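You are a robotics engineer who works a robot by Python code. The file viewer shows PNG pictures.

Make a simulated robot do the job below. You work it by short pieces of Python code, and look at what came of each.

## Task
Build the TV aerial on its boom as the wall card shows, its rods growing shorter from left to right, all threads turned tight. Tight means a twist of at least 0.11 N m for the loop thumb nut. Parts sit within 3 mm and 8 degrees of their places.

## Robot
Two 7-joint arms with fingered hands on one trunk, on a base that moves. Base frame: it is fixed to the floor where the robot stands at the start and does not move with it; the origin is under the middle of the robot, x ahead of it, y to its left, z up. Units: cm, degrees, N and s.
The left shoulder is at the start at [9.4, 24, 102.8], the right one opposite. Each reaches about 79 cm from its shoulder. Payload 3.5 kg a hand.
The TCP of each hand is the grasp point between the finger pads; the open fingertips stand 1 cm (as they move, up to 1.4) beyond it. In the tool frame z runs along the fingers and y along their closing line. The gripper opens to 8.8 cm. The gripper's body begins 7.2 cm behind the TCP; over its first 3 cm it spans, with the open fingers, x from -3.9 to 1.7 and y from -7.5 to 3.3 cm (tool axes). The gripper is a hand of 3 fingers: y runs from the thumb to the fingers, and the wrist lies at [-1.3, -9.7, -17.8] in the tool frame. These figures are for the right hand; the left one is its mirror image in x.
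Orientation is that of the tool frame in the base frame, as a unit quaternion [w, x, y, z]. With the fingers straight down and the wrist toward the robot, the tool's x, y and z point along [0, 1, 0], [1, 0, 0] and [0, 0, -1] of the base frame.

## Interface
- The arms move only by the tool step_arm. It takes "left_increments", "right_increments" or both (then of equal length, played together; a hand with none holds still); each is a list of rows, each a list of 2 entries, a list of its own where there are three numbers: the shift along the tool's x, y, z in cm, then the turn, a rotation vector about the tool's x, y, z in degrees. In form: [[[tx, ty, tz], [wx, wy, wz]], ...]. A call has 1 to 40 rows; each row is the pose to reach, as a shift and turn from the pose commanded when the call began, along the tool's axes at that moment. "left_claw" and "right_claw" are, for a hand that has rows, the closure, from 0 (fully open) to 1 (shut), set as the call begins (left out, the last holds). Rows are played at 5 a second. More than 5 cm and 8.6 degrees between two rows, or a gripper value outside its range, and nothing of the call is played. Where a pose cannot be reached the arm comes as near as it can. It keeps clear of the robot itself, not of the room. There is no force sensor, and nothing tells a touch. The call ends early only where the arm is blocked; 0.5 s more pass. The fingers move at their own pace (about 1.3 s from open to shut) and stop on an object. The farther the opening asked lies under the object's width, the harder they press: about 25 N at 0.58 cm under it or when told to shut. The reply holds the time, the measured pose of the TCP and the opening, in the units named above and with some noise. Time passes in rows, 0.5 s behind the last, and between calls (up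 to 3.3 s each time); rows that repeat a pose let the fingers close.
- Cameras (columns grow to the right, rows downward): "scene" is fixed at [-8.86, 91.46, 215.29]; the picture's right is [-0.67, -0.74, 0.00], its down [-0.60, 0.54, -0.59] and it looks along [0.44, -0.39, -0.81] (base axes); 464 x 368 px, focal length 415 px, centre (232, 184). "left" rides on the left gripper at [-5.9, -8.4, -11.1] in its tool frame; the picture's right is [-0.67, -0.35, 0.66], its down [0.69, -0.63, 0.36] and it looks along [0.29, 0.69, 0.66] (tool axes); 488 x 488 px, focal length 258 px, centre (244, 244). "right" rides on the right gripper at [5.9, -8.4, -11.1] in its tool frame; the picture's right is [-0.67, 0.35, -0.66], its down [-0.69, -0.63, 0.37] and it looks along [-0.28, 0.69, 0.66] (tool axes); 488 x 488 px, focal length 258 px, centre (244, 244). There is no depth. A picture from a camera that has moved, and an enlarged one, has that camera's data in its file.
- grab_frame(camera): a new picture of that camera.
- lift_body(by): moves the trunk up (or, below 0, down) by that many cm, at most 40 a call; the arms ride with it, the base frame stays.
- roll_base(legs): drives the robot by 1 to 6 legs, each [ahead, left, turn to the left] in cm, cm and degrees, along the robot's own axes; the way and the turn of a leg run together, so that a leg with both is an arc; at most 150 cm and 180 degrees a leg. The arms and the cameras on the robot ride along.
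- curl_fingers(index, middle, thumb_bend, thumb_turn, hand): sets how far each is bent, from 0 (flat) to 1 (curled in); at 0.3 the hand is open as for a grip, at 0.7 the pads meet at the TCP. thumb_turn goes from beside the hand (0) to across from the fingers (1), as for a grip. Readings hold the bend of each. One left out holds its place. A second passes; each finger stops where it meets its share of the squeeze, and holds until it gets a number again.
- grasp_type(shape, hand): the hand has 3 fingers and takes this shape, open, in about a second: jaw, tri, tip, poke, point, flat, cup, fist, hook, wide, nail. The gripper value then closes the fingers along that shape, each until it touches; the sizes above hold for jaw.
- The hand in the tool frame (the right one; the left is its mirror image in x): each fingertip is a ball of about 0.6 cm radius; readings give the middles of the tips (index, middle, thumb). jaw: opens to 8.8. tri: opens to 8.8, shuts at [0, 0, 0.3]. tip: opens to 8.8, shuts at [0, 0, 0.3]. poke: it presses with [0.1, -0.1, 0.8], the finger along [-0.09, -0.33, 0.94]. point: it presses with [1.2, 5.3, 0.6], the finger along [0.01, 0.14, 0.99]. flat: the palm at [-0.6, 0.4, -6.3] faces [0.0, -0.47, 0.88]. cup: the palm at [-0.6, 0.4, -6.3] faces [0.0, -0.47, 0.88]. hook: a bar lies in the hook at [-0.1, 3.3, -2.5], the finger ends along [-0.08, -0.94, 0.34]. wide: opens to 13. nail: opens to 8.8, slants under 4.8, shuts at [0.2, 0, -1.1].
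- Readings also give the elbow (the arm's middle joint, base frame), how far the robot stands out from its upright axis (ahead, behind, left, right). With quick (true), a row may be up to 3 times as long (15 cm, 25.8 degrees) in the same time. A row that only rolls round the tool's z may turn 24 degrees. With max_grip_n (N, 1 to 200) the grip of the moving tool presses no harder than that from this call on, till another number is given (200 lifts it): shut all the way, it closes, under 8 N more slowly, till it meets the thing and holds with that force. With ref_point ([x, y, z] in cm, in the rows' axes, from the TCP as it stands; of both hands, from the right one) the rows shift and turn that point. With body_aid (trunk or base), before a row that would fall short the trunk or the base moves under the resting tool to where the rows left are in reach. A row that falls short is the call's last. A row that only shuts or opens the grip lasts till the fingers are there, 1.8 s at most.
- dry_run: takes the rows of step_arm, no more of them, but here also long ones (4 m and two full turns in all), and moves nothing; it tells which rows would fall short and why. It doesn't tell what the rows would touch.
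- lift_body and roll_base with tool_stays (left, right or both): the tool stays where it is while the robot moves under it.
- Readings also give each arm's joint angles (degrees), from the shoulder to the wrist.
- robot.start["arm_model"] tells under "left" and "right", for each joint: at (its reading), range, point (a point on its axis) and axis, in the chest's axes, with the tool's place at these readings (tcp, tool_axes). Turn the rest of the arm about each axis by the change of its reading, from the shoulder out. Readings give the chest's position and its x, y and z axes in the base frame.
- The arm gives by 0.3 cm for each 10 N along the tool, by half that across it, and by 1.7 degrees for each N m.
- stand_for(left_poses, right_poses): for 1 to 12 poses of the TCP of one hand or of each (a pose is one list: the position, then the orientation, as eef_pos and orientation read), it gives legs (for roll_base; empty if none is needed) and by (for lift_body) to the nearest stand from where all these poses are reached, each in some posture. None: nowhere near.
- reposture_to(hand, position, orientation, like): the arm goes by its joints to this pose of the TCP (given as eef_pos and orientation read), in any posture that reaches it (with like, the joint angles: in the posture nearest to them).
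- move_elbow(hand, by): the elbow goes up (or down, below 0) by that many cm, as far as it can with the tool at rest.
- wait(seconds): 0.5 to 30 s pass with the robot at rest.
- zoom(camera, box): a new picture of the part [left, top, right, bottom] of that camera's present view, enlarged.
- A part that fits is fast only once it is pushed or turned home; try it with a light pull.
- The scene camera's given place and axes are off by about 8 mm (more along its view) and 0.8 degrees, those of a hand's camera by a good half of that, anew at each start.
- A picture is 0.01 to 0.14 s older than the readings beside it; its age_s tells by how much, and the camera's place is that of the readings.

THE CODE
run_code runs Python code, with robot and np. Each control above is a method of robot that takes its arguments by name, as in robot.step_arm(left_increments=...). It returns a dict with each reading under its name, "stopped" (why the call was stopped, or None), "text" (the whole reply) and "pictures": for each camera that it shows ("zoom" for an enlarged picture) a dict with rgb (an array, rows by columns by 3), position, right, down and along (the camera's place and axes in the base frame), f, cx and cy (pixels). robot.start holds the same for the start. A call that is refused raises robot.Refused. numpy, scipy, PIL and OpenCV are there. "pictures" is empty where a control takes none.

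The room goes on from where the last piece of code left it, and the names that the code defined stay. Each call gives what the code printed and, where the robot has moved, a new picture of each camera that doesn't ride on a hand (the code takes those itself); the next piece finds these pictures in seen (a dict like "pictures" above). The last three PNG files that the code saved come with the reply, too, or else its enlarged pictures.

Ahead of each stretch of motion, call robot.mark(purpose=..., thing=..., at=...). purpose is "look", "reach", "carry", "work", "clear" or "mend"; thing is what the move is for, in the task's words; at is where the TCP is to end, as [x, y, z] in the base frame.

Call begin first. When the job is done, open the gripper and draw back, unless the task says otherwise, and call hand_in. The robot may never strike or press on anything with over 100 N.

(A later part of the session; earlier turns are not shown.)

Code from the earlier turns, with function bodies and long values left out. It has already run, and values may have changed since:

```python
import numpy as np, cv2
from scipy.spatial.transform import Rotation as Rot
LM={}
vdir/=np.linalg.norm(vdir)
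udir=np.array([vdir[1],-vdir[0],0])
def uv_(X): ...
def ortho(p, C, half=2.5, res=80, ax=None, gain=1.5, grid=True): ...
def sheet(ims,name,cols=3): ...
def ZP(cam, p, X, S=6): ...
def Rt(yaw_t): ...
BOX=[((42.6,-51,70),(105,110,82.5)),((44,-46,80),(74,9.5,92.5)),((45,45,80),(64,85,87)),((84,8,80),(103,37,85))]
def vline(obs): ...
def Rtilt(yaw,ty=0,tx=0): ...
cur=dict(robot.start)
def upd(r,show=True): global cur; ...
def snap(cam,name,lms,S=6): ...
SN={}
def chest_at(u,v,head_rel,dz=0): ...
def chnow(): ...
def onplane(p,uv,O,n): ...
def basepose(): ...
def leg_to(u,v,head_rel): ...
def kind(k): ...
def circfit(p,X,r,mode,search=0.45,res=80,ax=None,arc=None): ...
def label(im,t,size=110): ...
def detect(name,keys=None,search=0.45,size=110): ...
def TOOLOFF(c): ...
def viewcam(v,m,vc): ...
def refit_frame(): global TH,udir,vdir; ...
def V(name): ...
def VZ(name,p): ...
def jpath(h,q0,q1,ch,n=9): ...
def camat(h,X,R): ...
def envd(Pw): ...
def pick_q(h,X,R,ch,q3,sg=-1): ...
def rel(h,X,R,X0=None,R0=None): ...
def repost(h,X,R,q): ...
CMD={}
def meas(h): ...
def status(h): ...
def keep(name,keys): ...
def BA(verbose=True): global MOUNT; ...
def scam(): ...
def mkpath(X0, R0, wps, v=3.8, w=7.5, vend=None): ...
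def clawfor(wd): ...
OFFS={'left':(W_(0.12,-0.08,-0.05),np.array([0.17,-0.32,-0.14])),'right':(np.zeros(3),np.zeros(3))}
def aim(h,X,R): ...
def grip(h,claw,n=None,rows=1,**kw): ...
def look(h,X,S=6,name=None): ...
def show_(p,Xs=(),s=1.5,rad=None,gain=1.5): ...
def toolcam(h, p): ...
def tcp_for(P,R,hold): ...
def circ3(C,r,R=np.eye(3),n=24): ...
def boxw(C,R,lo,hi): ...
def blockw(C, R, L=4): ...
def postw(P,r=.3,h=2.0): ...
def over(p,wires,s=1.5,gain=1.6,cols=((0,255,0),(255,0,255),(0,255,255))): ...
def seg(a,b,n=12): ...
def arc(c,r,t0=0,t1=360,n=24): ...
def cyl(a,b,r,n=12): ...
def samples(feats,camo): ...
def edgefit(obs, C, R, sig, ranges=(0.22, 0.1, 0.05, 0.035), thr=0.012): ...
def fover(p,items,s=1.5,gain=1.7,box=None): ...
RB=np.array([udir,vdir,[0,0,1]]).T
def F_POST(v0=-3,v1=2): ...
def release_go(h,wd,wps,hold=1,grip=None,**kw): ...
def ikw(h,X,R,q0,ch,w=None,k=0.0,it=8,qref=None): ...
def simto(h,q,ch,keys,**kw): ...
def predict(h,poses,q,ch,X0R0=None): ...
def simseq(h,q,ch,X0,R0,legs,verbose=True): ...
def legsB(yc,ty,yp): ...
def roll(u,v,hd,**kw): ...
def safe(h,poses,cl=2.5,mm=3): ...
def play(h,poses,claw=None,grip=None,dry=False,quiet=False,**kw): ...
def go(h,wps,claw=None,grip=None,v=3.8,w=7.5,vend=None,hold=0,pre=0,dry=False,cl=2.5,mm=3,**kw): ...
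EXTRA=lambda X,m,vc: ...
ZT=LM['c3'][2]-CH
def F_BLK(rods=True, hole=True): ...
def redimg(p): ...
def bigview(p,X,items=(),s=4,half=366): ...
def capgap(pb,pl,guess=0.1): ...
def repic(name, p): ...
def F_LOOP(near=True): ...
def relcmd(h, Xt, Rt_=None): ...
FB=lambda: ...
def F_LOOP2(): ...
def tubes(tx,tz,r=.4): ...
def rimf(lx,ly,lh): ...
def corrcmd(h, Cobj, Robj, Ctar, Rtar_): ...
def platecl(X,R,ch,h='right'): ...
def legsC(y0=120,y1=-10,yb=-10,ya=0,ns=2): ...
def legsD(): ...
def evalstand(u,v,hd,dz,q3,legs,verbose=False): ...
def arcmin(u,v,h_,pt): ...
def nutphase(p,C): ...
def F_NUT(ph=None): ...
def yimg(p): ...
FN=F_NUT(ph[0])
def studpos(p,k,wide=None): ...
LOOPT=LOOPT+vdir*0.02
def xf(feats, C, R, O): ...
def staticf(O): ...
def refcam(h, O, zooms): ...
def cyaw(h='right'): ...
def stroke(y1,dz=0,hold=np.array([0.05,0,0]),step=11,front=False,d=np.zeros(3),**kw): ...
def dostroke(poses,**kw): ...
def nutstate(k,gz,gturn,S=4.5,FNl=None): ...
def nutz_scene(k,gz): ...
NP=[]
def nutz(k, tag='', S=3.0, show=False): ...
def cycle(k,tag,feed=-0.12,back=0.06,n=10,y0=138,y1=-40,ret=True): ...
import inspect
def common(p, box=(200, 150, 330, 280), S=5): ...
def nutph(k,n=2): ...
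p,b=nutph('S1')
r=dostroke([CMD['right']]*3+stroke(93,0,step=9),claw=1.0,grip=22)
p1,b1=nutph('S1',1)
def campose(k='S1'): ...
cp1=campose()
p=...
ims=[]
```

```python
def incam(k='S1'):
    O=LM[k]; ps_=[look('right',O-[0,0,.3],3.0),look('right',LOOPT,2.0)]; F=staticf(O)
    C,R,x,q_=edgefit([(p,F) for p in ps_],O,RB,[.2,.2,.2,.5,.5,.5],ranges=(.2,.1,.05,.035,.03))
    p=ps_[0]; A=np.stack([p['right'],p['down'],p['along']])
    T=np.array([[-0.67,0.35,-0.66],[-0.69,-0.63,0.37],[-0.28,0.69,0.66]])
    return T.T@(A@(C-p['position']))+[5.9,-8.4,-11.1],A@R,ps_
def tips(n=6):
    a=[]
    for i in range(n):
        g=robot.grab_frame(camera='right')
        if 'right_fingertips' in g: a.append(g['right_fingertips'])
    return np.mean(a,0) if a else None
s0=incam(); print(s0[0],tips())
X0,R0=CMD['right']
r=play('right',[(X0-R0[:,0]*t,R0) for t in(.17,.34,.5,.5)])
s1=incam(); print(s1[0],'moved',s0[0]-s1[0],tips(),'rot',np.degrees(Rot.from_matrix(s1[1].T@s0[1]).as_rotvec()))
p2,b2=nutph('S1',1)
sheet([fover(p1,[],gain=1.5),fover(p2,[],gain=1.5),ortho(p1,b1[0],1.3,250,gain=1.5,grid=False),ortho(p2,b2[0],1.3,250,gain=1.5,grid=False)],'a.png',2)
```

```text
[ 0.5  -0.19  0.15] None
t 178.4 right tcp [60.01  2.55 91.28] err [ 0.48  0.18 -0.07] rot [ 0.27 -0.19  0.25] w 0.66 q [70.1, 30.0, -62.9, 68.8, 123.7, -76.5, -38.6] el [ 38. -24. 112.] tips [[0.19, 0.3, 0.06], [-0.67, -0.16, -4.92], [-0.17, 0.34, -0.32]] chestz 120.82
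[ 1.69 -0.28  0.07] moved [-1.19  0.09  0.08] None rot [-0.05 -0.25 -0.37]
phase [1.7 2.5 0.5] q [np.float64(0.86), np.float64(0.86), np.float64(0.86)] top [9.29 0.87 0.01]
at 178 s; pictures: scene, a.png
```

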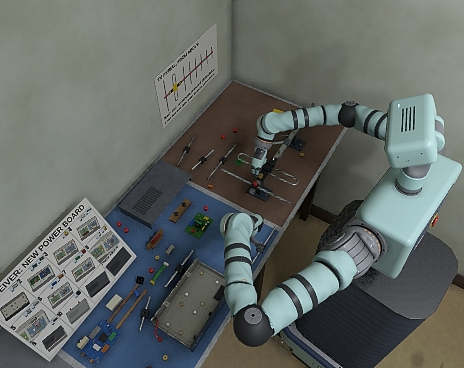

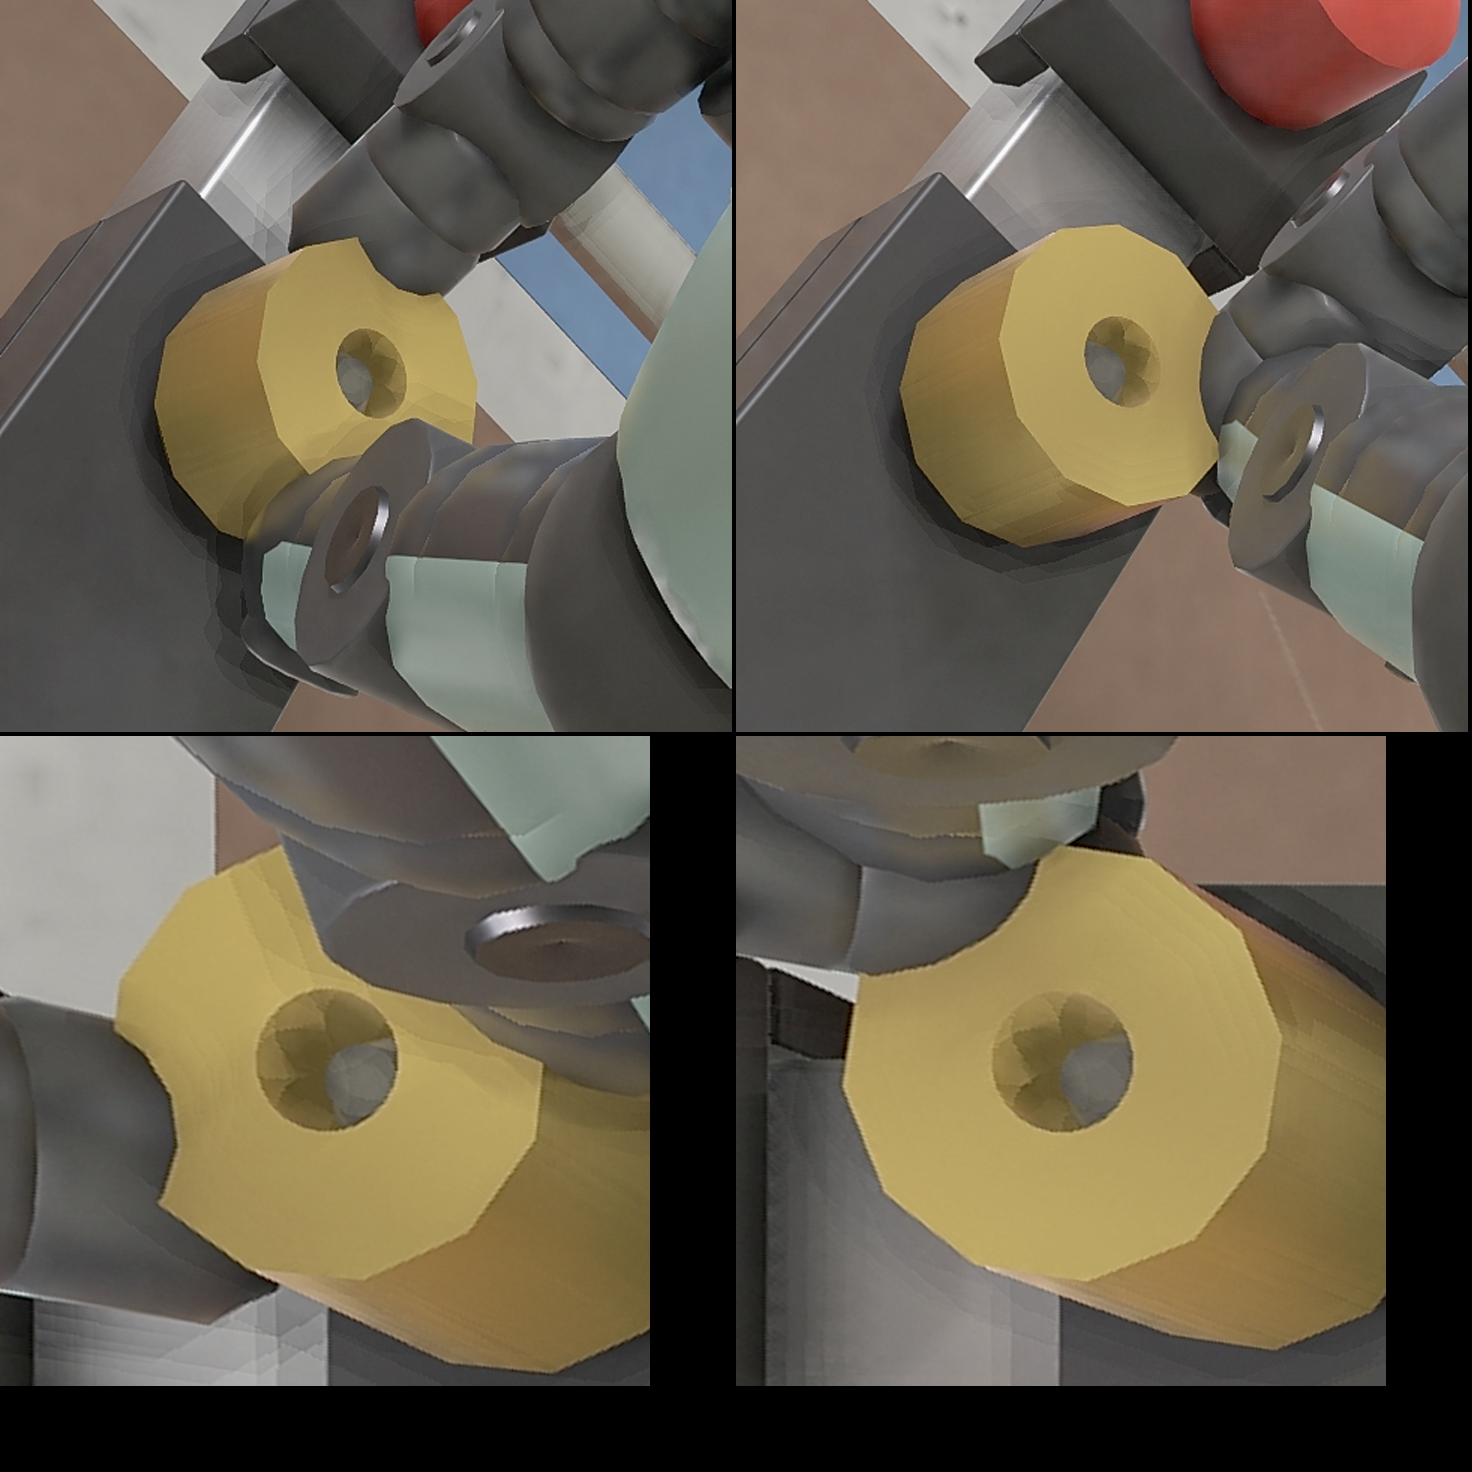

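```python
robot.mark(purpose='mend',thing='loop thumb nut on the left stud',at=[round(float(x),1) for x in X0])
r=play('right',[CMD['right']]*2+[(X0-R0[:,0]*.25,R0),(X0,R0)],claw=clawfor(2.7))
s2=incam(); print(s2[0],'vs gripping',s0[0]); print(campose()[0])
im=nutz('S1','t2'); p3,b3=nutph('S1',1)
sheet([im,ortho(p3,b3[0],1.3,250,gain=1.5,grid=False)],'a.png',2)
```

```text
t 180.1 right tcp [59.11  2.35 91.39] err [0.08 0.01 0.04] rot [ 0.25 -0.07 -0.  ] w 2.76 q [69.6, 30.8, -63.1, 70.6, 123.5, -76.4, -37.7] el [ 38. -24. 112.] tips [[-0.05, 1.89, 0.32], [-0.78, -0.29, -4.02], [-0.01, -2.11, 0.28]] chestz 120.69
[ 0.68 -0.05  0.18] vs gripping [ 0.5  -0.19  0.15]
[ 0.15  0.01 -0.02]
t2 cam [ 0.05 -0.02 -0.02] q 0.32 0.75 nut-stud [-0.002, -0.009, 0.217] turn 1.7
phase [1.8 2.6 0.9] q [np.float64(0.89), np.float64(0.88), np.float64(0.89)] top [6.98 0.87 0.01]
at 180 s; pictures: scene, a.png
```

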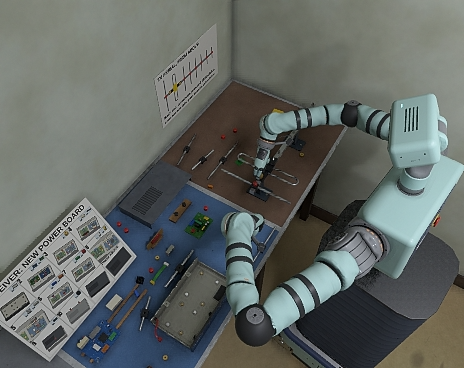

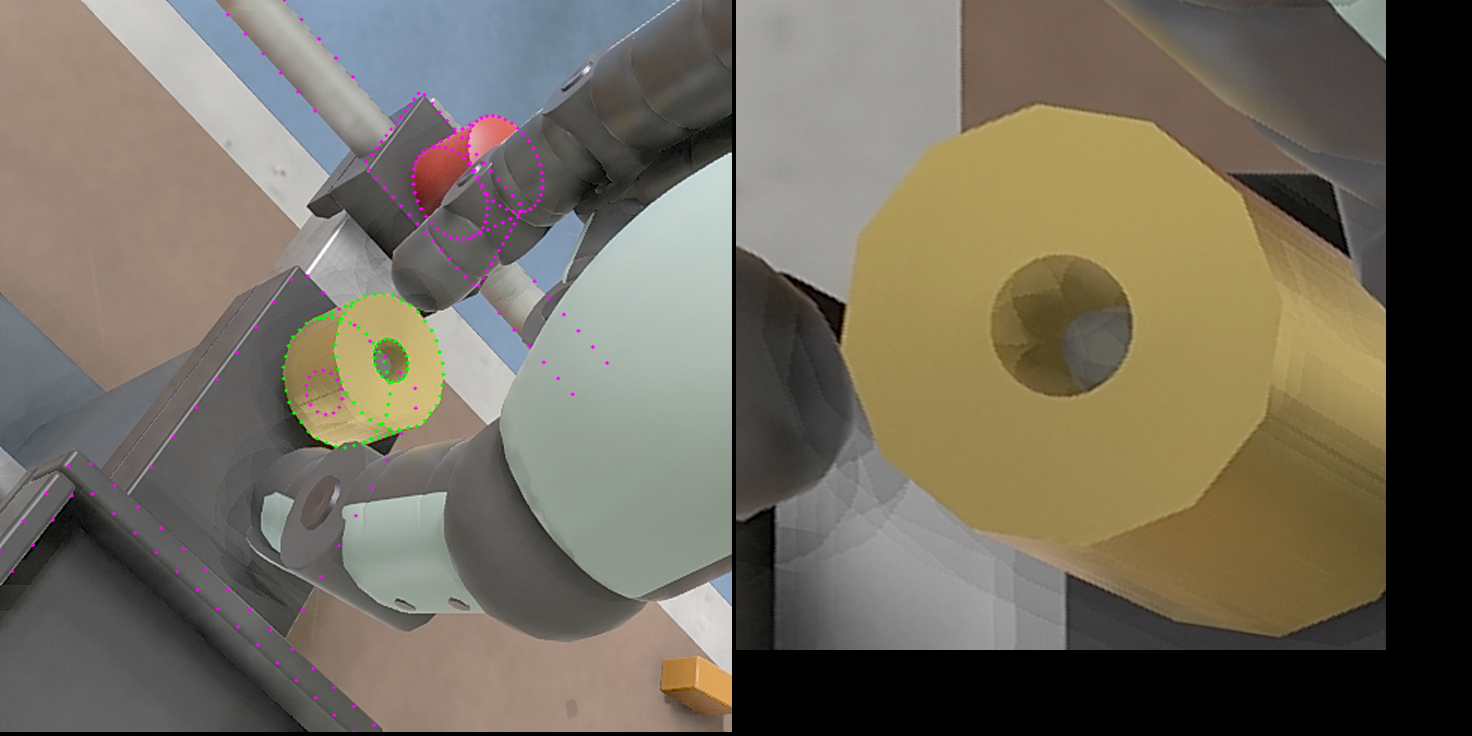

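```python
robot.mark(purpose='work',thing='loop thumb nut on the left stud',at=[round(float(x),1) for x in X0])
r=grip('right',1.0,25,rows=2)
sa=incam(); print(sa[0])
r=upd(robot.curl_fingers(thumb_turn=0.94,hand='right'),False); status('right'); print(r['right_bend'],r.get('stopped'))
sb=incam(); print(sb[0])
p4,b4=nutph('S1',1)
ims=[]
for s_ in(sa,sb):
    im=np.clip(common(s_[2][0],(185,230,275,320),7).astype(float)*1.8,0,255).astype(np.uint8)
    im[::70,:]=(0,255,255); im[:,::70]=(0,255,255); ims.append(im)
sheet(ims+[ortho(p4,b4[0],1.3,240,gain=1.5,grid=False)],'a.png',3)
```

```text
t 181.4 right tcp [59.18  2.4  91.22] err [ 0.15  0.06 -0.13] rot [ 0.13 -0.09 -0.  ] w 1.11 q [69.6, 30.8, -63.1, 70.6, 123.5, -76.3, -37.8] el [ 38. -24. 112.] tips [[0.12, 1.08, 0.27], [-0.8, -0.27, -4.38], [-0.1, -1.07, 0.17]] chestz 120.76
[ 0.85 -0.06  0.13]
t 182.4 right tcp [59.43  2.35 91.3 ] err [ 0.41  0.01 -0.05] rot [ 0.15 -0.21 -0.34] w 0.66 q [69.7, 30.8, -63.0, 70.4, 123.5, -76.4, -38.1] el [ 38. -24. 112.] tips [[0.12, 1.08, 0.27], [-0.67, -0.23, -4.57], [0.27, -1.04, 0.22]] chestz 120.77
[0.66, 0.98, 0.64, 1.0] None
[ 1.03 -0.03  0.13]
phase [ 0.6  1.8 29. ] q [np.float64(0.62), np.float64(0.63), np.float64(0.62)] top [8.09 0.87 0.01]
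at 182 s; pictures: scene, a.png
```

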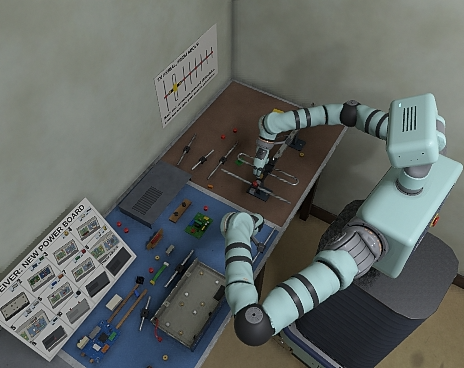

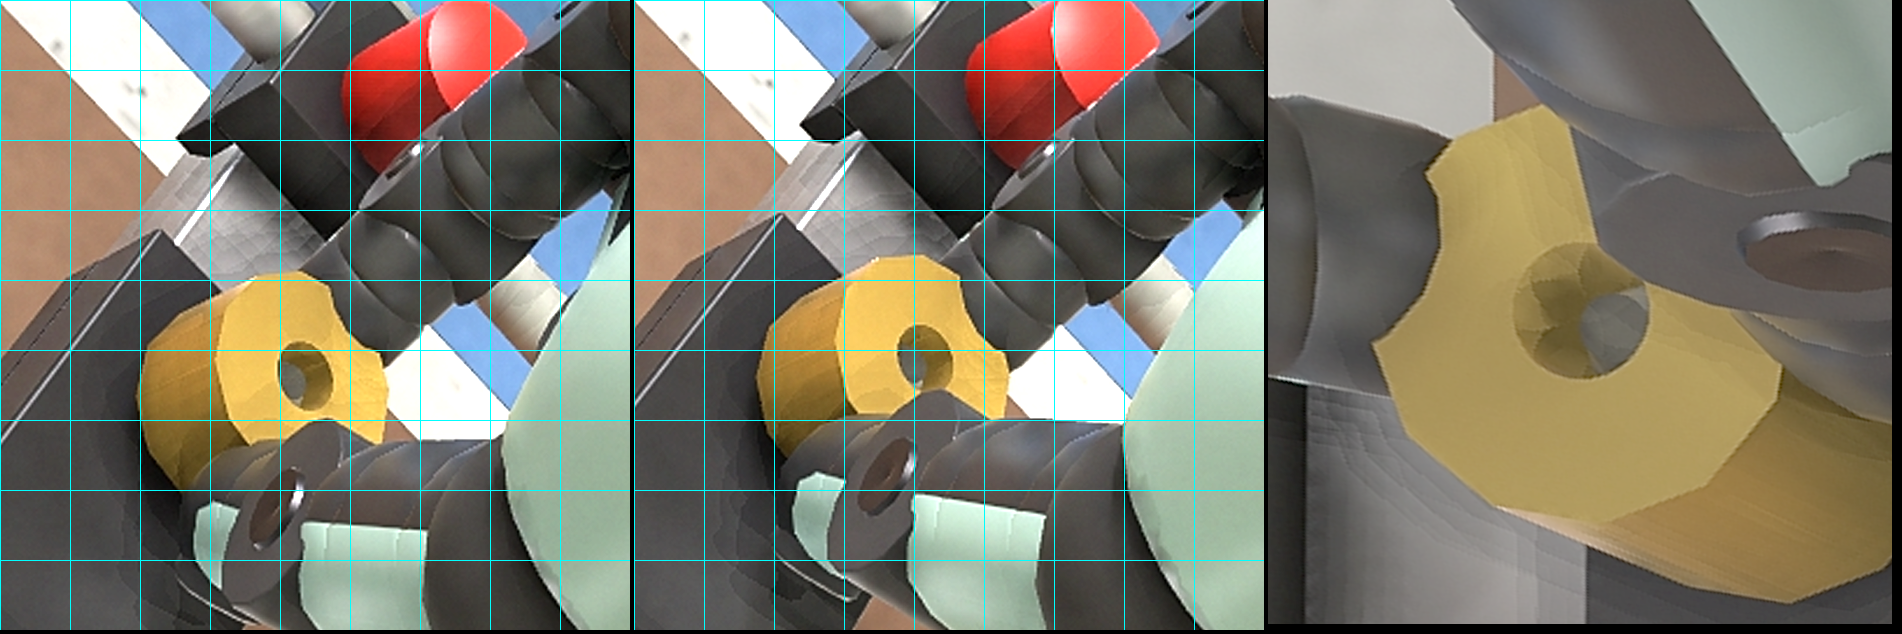

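```python
r=dostroke(stroke(58,0,hold=np.array([0.25,0,0]),step=8,d=R0[:,0]*0.25))
sc=incam(); print(sc[0])
p5,b5=nutph('S1',1)
im=np.clip(common(sc[2][0],(185,230,275,320),7).astype(float)*1.8,0,255).astype(np.uint8)
im[::70,:]=(0,255,255); im[:,::70]=(0,255,255)
sheet(ims+[im,ortho(p4,b4[0],1.3,240,gain=1.5,grid=False),ortho(p5,b5[0],1.3,240,gain=1.5,grid=False)],'a.png',3)
```

```text
t 184.1 right tcp [59.13  2.94 91.36] err [0.39 0.75 0.01] rot [-0.03 -0.23 -0.35] w 0.47 q [70.4, 39.7, -71.9, 90.3, 91.3, -52.6, 10.0] el [ 36. -28. 114.] tips [[0.17, 0.67, 0.06], [-0.67, -0.23, -4.57], [1.29, 1.48, -1.2]] chestz 120.75
[ 0.39 -0.64  0.11]
phase [25.3 21.2 24.4] q [np.float64(0.84), np.float64(0.87), np.float64(0.85)] top [1.91 0.88 0.01]
at 184 s; pictures: scene, a.png
```

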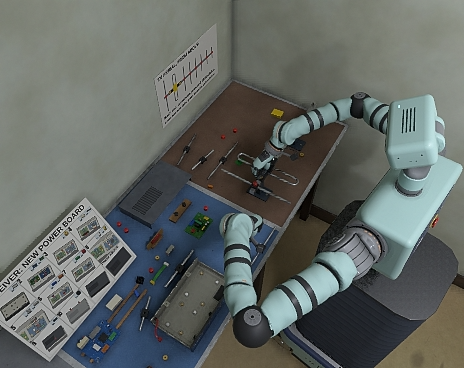

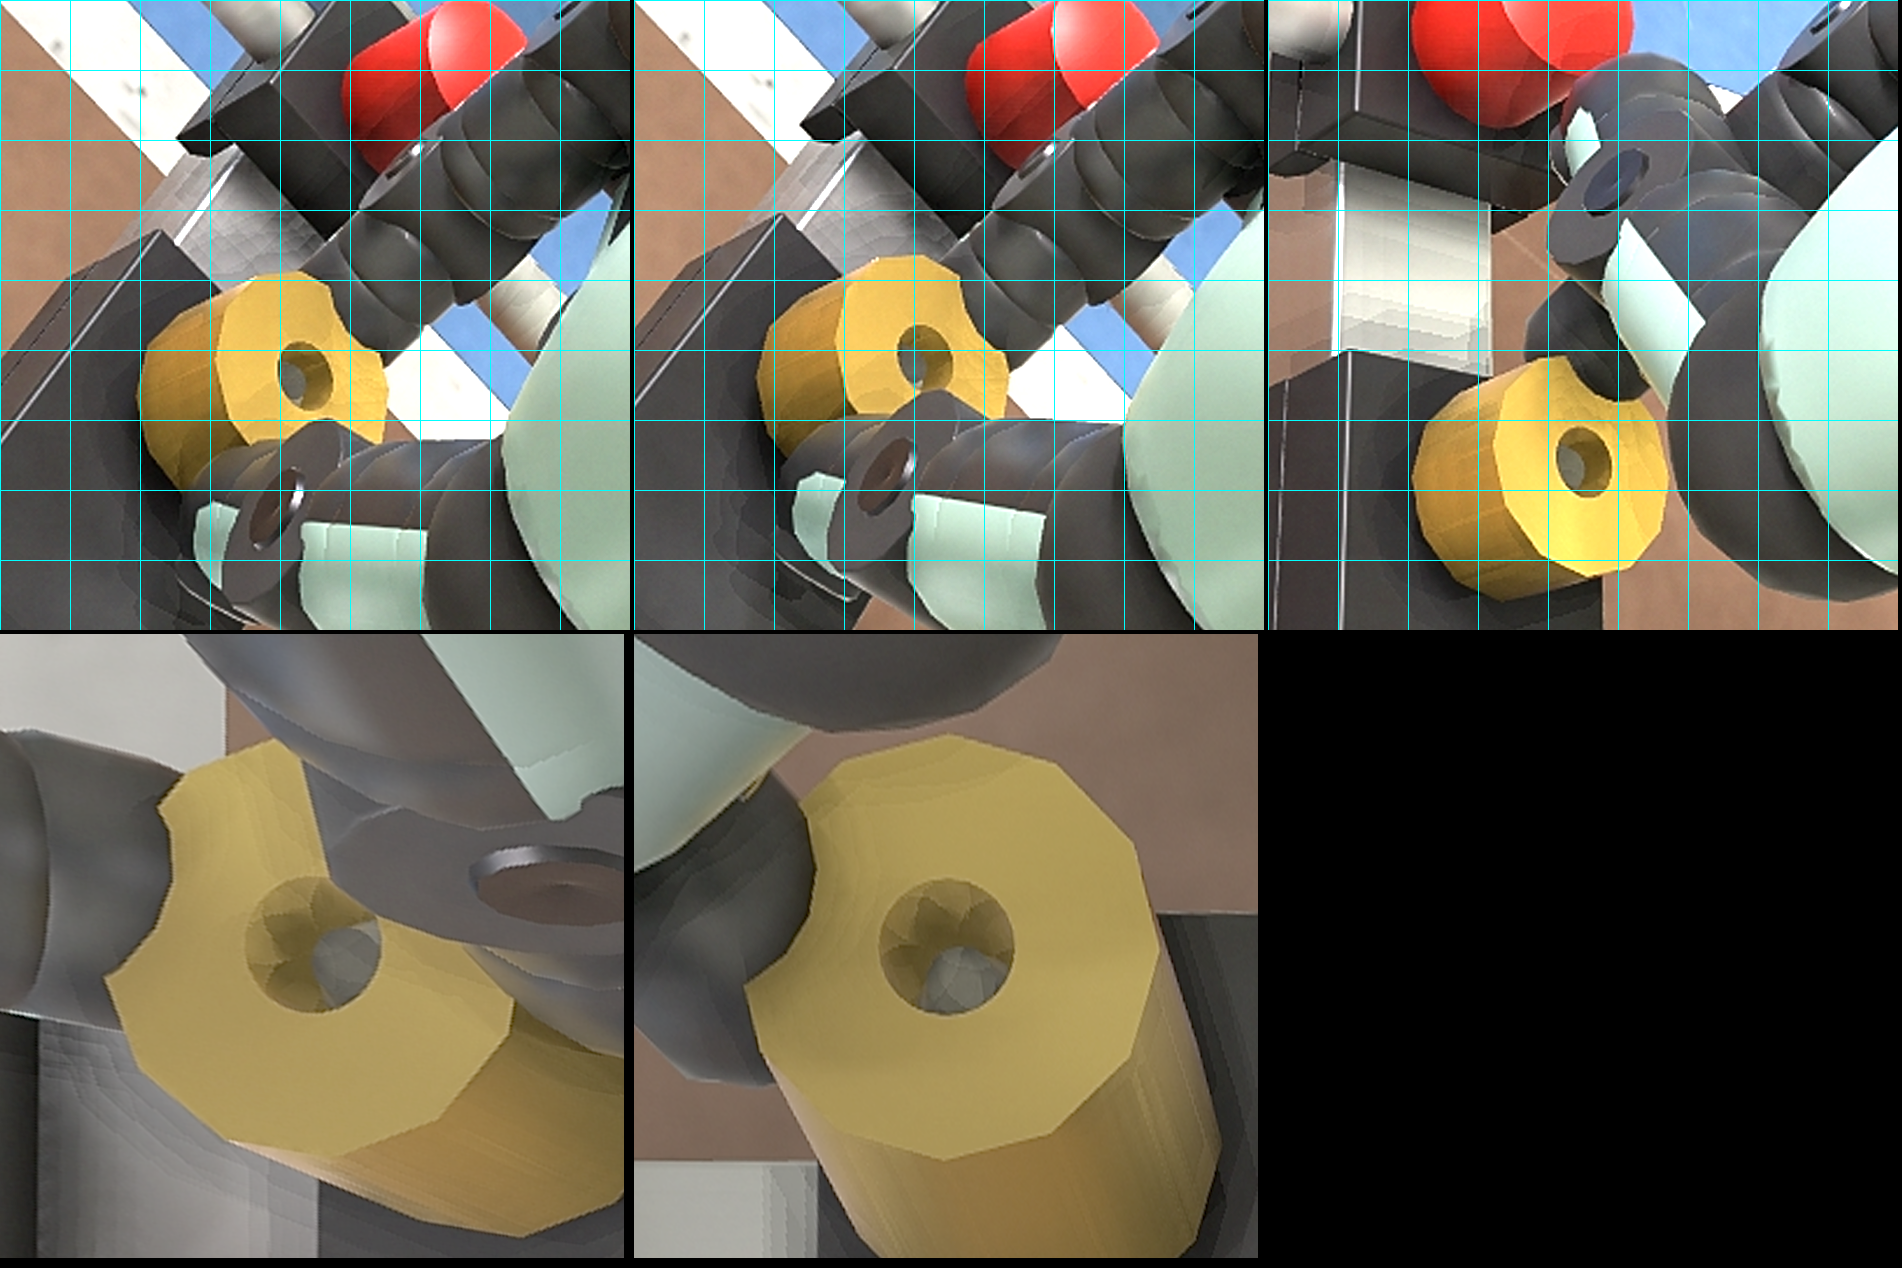

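```python
robot.mark(purpose='clear',thing='loop thumb nut on the left stud',at=[round(float(x),1) for x in CMD['right'][0]+[0,0,3]])
r=upd(robot.curl_fingers(index=0.56,hand='right'),False); status('right'); print(r['right_bend'],r.get('stopped'))
im=nutz('S1','t3'); p6,b6=nutph('S1',1)
sheet([im,ortho(p6,b6[0],1.3,250,gain=1.5,grid=False)],'a.png',2)
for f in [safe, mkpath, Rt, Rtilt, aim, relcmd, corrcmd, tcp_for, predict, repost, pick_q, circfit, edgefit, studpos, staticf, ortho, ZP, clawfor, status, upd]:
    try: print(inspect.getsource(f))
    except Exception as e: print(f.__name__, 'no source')
```

```text
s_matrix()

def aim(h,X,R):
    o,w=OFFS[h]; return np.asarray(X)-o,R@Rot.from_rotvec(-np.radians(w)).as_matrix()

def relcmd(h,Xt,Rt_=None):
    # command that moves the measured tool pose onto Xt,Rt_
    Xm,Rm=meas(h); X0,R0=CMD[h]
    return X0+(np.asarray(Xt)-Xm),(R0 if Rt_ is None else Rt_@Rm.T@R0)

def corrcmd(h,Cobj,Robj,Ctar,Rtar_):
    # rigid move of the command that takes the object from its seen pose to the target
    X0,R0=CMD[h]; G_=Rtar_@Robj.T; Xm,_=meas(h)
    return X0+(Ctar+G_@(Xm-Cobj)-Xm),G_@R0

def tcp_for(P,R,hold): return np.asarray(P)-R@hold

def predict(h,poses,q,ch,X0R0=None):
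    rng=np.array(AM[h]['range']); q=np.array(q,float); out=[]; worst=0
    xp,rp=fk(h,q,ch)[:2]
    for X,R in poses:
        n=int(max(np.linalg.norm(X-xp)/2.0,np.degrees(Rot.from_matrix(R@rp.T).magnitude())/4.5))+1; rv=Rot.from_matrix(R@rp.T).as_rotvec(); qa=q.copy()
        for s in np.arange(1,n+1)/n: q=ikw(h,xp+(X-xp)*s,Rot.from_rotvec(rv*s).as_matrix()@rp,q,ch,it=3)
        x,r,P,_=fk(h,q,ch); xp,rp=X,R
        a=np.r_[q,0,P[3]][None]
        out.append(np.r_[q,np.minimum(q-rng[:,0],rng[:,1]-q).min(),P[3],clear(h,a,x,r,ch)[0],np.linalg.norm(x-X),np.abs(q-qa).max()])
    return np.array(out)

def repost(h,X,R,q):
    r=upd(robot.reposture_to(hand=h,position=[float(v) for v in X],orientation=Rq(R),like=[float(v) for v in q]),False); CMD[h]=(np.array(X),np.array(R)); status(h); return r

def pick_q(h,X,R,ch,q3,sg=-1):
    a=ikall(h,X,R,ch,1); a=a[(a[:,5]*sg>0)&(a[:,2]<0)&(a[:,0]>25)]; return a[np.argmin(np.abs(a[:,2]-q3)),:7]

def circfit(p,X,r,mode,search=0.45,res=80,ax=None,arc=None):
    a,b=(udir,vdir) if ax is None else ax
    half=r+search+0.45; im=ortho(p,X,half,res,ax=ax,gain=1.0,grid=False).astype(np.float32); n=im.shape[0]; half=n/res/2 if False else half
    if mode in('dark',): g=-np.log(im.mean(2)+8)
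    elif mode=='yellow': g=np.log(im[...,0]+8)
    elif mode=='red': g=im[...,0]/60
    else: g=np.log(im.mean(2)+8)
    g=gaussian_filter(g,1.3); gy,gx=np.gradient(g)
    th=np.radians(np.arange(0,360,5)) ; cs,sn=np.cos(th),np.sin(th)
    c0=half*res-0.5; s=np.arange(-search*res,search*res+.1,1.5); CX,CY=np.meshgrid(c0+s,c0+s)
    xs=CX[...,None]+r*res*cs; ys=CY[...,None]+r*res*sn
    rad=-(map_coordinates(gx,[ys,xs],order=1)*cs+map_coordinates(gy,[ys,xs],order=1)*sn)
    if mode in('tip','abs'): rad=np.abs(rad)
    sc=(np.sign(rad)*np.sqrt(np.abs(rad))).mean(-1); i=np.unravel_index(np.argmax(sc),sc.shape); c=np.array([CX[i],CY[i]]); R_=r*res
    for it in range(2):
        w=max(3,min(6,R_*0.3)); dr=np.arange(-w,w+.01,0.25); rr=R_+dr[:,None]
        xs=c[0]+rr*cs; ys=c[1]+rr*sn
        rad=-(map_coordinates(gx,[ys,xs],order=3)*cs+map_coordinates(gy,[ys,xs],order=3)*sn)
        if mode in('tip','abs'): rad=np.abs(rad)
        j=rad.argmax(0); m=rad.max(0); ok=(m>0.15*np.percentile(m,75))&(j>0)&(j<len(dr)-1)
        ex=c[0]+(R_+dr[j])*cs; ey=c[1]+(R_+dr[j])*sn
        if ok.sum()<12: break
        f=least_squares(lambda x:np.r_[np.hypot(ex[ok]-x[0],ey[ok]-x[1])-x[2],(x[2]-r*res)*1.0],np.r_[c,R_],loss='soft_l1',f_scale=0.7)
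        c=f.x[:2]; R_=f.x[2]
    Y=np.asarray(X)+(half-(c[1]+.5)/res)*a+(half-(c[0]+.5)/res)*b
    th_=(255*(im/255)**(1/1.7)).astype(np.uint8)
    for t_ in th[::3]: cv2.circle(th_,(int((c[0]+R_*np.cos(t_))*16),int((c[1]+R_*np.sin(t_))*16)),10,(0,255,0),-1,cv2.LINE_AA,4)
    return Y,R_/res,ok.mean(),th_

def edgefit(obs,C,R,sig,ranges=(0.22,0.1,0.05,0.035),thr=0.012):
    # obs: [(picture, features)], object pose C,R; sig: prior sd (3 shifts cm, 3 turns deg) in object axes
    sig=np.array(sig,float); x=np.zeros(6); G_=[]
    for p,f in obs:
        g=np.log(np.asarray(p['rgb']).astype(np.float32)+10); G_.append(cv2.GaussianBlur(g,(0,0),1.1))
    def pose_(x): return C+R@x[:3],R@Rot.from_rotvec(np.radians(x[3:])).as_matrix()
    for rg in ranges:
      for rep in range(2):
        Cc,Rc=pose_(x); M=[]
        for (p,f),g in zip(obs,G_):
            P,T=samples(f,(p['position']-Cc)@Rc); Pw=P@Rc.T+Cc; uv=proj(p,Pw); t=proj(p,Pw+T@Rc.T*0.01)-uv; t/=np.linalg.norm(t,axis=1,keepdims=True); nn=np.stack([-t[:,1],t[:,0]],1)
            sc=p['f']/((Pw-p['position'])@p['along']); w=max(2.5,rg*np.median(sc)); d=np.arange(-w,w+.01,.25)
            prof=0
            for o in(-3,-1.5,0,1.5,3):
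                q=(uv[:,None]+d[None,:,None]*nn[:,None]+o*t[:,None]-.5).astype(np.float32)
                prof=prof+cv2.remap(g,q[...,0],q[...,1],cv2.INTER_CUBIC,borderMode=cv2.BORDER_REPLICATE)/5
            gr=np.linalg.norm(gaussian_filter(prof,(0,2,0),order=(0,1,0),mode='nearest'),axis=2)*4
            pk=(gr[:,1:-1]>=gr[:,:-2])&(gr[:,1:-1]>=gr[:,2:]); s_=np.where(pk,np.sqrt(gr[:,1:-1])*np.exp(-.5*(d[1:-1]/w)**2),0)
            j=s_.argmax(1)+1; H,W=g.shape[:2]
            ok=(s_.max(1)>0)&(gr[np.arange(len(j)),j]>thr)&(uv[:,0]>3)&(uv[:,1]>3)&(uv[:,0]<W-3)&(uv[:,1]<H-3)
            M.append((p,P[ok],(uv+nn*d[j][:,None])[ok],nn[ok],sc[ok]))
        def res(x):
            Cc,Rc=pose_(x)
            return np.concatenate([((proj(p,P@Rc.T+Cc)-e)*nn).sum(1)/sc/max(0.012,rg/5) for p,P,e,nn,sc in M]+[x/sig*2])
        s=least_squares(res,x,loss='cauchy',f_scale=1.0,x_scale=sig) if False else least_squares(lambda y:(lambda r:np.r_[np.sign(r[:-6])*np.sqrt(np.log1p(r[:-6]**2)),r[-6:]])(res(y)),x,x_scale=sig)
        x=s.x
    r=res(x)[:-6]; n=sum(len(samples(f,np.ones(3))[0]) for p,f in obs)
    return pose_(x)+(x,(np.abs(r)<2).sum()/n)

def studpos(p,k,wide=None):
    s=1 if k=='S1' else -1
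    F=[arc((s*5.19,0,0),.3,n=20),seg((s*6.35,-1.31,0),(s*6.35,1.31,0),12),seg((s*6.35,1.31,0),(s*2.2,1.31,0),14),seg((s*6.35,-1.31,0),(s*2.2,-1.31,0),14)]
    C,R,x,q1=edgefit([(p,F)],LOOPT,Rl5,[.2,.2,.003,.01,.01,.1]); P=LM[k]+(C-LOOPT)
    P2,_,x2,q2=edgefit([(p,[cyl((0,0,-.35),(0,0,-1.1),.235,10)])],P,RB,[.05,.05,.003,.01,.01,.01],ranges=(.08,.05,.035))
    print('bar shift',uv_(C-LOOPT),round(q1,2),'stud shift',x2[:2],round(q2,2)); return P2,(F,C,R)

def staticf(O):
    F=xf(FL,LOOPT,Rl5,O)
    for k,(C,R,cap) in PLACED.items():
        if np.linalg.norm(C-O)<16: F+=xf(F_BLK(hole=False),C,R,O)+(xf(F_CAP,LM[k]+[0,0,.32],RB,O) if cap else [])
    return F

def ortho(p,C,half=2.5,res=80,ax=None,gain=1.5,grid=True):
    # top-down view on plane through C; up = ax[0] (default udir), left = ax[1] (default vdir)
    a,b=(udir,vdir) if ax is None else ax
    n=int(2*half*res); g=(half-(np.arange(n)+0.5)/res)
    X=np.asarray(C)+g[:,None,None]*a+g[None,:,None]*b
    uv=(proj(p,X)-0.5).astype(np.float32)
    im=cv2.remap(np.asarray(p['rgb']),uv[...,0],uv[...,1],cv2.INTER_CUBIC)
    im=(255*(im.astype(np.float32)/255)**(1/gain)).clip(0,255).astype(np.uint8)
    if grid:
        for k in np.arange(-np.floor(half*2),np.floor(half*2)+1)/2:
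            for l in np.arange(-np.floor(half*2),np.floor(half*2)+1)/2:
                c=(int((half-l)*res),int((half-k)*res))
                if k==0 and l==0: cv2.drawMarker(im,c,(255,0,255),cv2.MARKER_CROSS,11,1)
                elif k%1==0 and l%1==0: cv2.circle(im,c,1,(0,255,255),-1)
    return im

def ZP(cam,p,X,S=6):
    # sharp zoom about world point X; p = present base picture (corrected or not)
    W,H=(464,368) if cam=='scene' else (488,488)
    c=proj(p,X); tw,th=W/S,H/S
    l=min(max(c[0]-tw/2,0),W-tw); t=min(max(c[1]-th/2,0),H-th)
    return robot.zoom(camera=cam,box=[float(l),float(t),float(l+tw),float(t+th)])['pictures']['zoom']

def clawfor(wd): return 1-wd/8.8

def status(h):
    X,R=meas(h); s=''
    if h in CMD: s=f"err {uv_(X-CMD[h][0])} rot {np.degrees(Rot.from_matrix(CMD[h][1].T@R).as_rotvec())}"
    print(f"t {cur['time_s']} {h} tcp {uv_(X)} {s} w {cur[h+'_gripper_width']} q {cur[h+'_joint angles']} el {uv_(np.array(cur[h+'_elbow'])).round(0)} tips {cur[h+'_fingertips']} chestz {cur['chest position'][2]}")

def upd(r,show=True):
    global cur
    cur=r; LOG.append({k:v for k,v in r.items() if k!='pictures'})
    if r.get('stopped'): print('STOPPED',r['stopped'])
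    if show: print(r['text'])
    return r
at 185 s; pictures: scene, a.png
```

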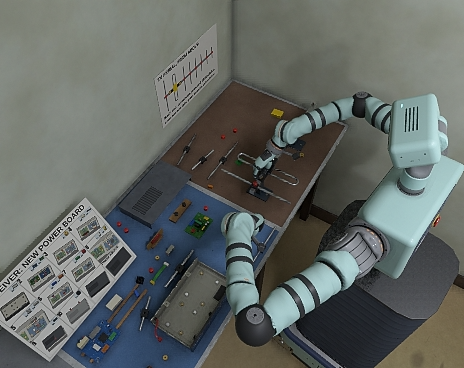

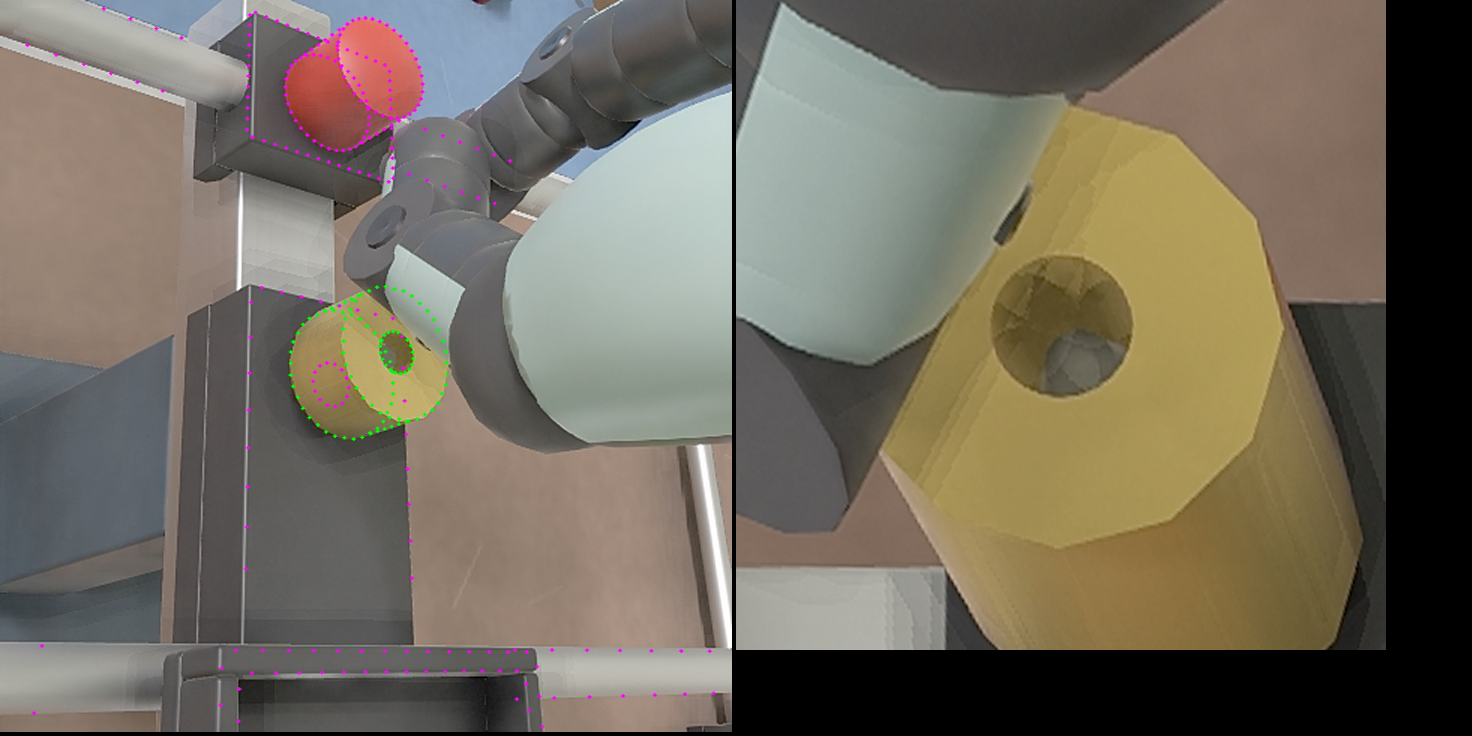

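```python
status('right'); print(cur['right_bend'])
p6,b6=nutph('S1',1)
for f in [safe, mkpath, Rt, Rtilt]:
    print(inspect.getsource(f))
print({k:uv_(v).round(2).tolist() for k,v in LM.items()})
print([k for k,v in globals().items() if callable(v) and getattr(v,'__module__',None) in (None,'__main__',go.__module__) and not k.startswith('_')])
print(OFFS)
```

```text
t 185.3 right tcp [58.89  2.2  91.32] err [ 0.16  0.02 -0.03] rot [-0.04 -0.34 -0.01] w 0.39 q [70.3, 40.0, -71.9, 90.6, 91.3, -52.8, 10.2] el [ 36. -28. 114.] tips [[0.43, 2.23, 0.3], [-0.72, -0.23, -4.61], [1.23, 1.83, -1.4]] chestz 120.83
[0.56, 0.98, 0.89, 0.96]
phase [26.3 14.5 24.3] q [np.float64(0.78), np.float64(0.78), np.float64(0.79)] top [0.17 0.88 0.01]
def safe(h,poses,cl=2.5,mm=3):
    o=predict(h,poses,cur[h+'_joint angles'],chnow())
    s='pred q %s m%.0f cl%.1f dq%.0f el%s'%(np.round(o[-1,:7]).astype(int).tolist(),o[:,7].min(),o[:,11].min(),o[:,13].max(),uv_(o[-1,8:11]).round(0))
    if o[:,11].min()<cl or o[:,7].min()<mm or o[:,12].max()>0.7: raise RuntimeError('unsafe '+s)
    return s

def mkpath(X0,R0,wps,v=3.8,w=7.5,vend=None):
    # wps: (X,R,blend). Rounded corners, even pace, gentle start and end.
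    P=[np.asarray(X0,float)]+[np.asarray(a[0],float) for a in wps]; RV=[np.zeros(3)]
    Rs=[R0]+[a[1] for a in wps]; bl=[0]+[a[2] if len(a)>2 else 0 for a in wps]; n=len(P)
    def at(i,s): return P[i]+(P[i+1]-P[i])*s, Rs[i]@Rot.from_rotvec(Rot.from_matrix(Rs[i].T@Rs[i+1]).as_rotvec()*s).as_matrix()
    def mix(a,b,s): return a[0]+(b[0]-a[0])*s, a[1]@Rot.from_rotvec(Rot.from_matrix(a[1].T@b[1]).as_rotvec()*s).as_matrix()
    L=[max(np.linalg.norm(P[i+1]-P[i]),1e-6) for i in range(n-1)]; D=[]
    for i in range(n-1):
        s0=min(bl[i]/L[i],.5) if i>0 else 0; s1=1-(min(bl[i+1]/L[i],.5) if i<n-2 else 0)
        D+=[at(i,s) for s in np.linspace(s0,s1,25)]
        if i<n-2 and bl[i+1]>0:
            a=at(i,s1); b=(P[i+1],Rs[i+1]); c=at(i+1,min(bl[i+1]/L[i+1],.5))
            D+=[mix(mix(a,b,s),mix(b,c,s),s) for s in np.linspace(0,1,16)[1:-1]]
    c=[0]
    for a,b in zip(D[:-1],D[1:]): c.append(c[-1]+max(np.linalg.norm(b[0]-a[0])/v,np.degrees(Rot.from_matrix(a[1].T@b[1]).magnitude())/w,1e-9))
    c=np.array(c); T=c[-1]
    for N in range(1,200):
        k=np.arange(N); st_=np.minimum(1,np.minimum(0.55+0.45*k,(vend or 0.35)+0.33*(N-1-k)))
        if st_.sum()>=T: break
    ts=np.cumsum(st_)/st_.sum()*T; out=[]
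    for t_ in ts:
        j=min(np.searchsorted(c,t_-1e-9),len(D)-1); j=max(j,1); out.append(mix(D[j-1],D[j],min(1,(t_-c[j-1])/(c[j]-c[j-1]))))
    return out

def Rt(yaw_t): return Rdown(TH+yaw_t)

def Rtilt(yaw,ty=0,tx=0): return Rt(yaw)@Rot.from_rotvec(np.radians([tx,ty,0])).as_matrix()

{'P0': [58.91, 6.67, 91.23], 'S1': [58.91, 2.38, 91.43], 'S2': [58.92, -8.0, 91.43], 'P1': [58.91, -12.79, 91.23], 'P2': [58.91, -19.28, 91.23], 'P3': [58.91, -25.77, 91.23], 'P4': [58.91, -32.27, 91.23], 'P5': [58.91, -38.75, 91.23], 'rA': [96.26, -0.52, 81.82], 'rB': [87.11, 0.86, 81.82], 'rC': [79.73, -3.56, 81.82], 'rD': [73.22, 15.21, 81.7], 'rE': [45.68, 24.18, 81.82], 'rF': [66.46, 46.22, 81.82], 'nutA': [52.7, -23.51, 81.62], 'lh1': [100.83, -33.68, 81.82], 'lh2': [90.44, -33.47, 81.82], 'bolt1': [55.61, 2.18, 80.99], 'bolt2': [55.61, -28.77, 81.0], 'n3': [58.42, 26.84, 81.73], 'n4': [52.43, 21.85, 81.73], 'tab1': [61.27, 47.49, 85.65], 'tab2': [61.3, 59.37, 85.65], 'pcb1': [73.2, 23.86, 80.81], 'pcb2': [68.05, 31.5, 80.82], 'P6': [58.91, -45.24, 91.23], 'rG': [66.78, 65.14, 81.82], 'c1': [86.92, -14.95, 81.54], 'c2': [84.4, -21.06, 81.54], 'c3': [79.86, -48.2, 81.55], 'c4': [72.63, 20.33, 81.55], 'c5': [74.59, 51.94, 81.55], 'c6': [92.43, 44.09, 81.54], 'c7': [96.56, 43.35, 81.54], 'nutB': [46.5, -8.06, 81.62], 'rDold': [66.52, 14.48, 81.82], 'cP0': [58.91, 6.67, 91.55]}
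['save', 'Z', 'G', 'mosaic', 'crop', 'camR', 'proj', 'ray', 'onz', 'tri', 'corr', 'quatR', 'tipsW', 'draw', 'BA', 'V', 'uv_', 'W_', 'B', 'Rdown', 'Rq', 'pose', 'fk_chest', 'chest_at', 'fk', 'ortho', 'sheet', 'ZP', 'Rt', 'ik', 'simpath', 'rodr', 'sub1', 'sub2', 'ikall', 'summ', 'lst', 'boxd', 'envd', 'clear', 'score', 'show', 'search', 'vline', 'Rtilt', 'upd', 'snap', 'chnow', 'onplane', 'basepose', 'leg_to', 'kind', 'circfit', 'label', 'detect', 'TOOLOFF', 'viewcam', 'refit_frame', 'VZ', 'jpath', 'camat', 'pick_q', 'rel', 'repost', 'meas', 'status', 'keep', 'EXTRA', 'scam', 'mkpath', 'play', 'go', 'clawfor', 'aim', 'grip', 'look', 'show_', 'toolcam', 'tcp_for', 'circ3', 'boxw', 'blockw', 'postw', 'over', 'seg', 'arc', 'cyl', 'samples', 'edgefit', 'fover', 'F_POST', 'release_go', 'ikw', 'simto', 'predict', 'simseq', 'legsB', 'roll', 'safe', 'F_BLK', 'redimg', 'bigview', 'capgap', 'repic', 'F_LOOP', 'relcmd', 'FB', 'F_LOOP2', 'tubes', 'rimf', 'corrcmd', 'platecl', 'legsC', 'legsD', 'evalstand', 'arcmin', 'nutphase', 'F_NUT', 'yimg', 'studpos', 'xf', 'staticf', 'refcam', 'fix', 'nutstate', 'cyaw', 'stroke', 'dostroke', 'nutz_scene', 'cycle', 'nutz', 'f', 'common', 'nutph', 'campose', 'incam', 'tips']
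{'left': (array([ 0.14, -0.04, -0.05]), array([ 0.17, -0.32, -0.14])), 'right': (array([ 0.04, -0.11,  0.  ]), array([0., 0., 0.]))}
at 185 s; pictures: 792_zoom.png
```

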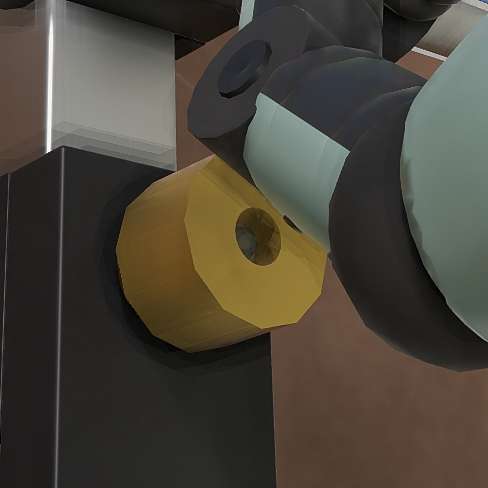

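```python
ims=[]; O=LM['nutA'].copy(); O[2]=ZT
for n_,d in SN.items():
    if 'nutA' in d:
        p=repic(n_,d['nutA']); print(n_,uv_(p['position']).round(0)); ims.append(ortho(p,O,5,55,gain=1.7))
sheet(ims,'a.png',3); print(BOX)
```

```text
R0 [ 31.  -8. 128.]
R1 [ 31.  -8. 144.]
R2 [ 50.  -1. 144.]
S [ 18.  90. 216.]
L3 [ 61.  23. 104.]
L5 [ 28.  41. 111.]
L6 [ 28.  41. 111.]
R7 [ 39.  -2. 105.]
[((42.5, -52, 70), (105, 110, 82.2)), ((44, -46, 80), (74, 9.5, 92.5)), ((45, 45, 80), (64, 85, 87)), ((84, 8, 80), (103, 37, 85))]
at 185 s; pictures: a.png
```

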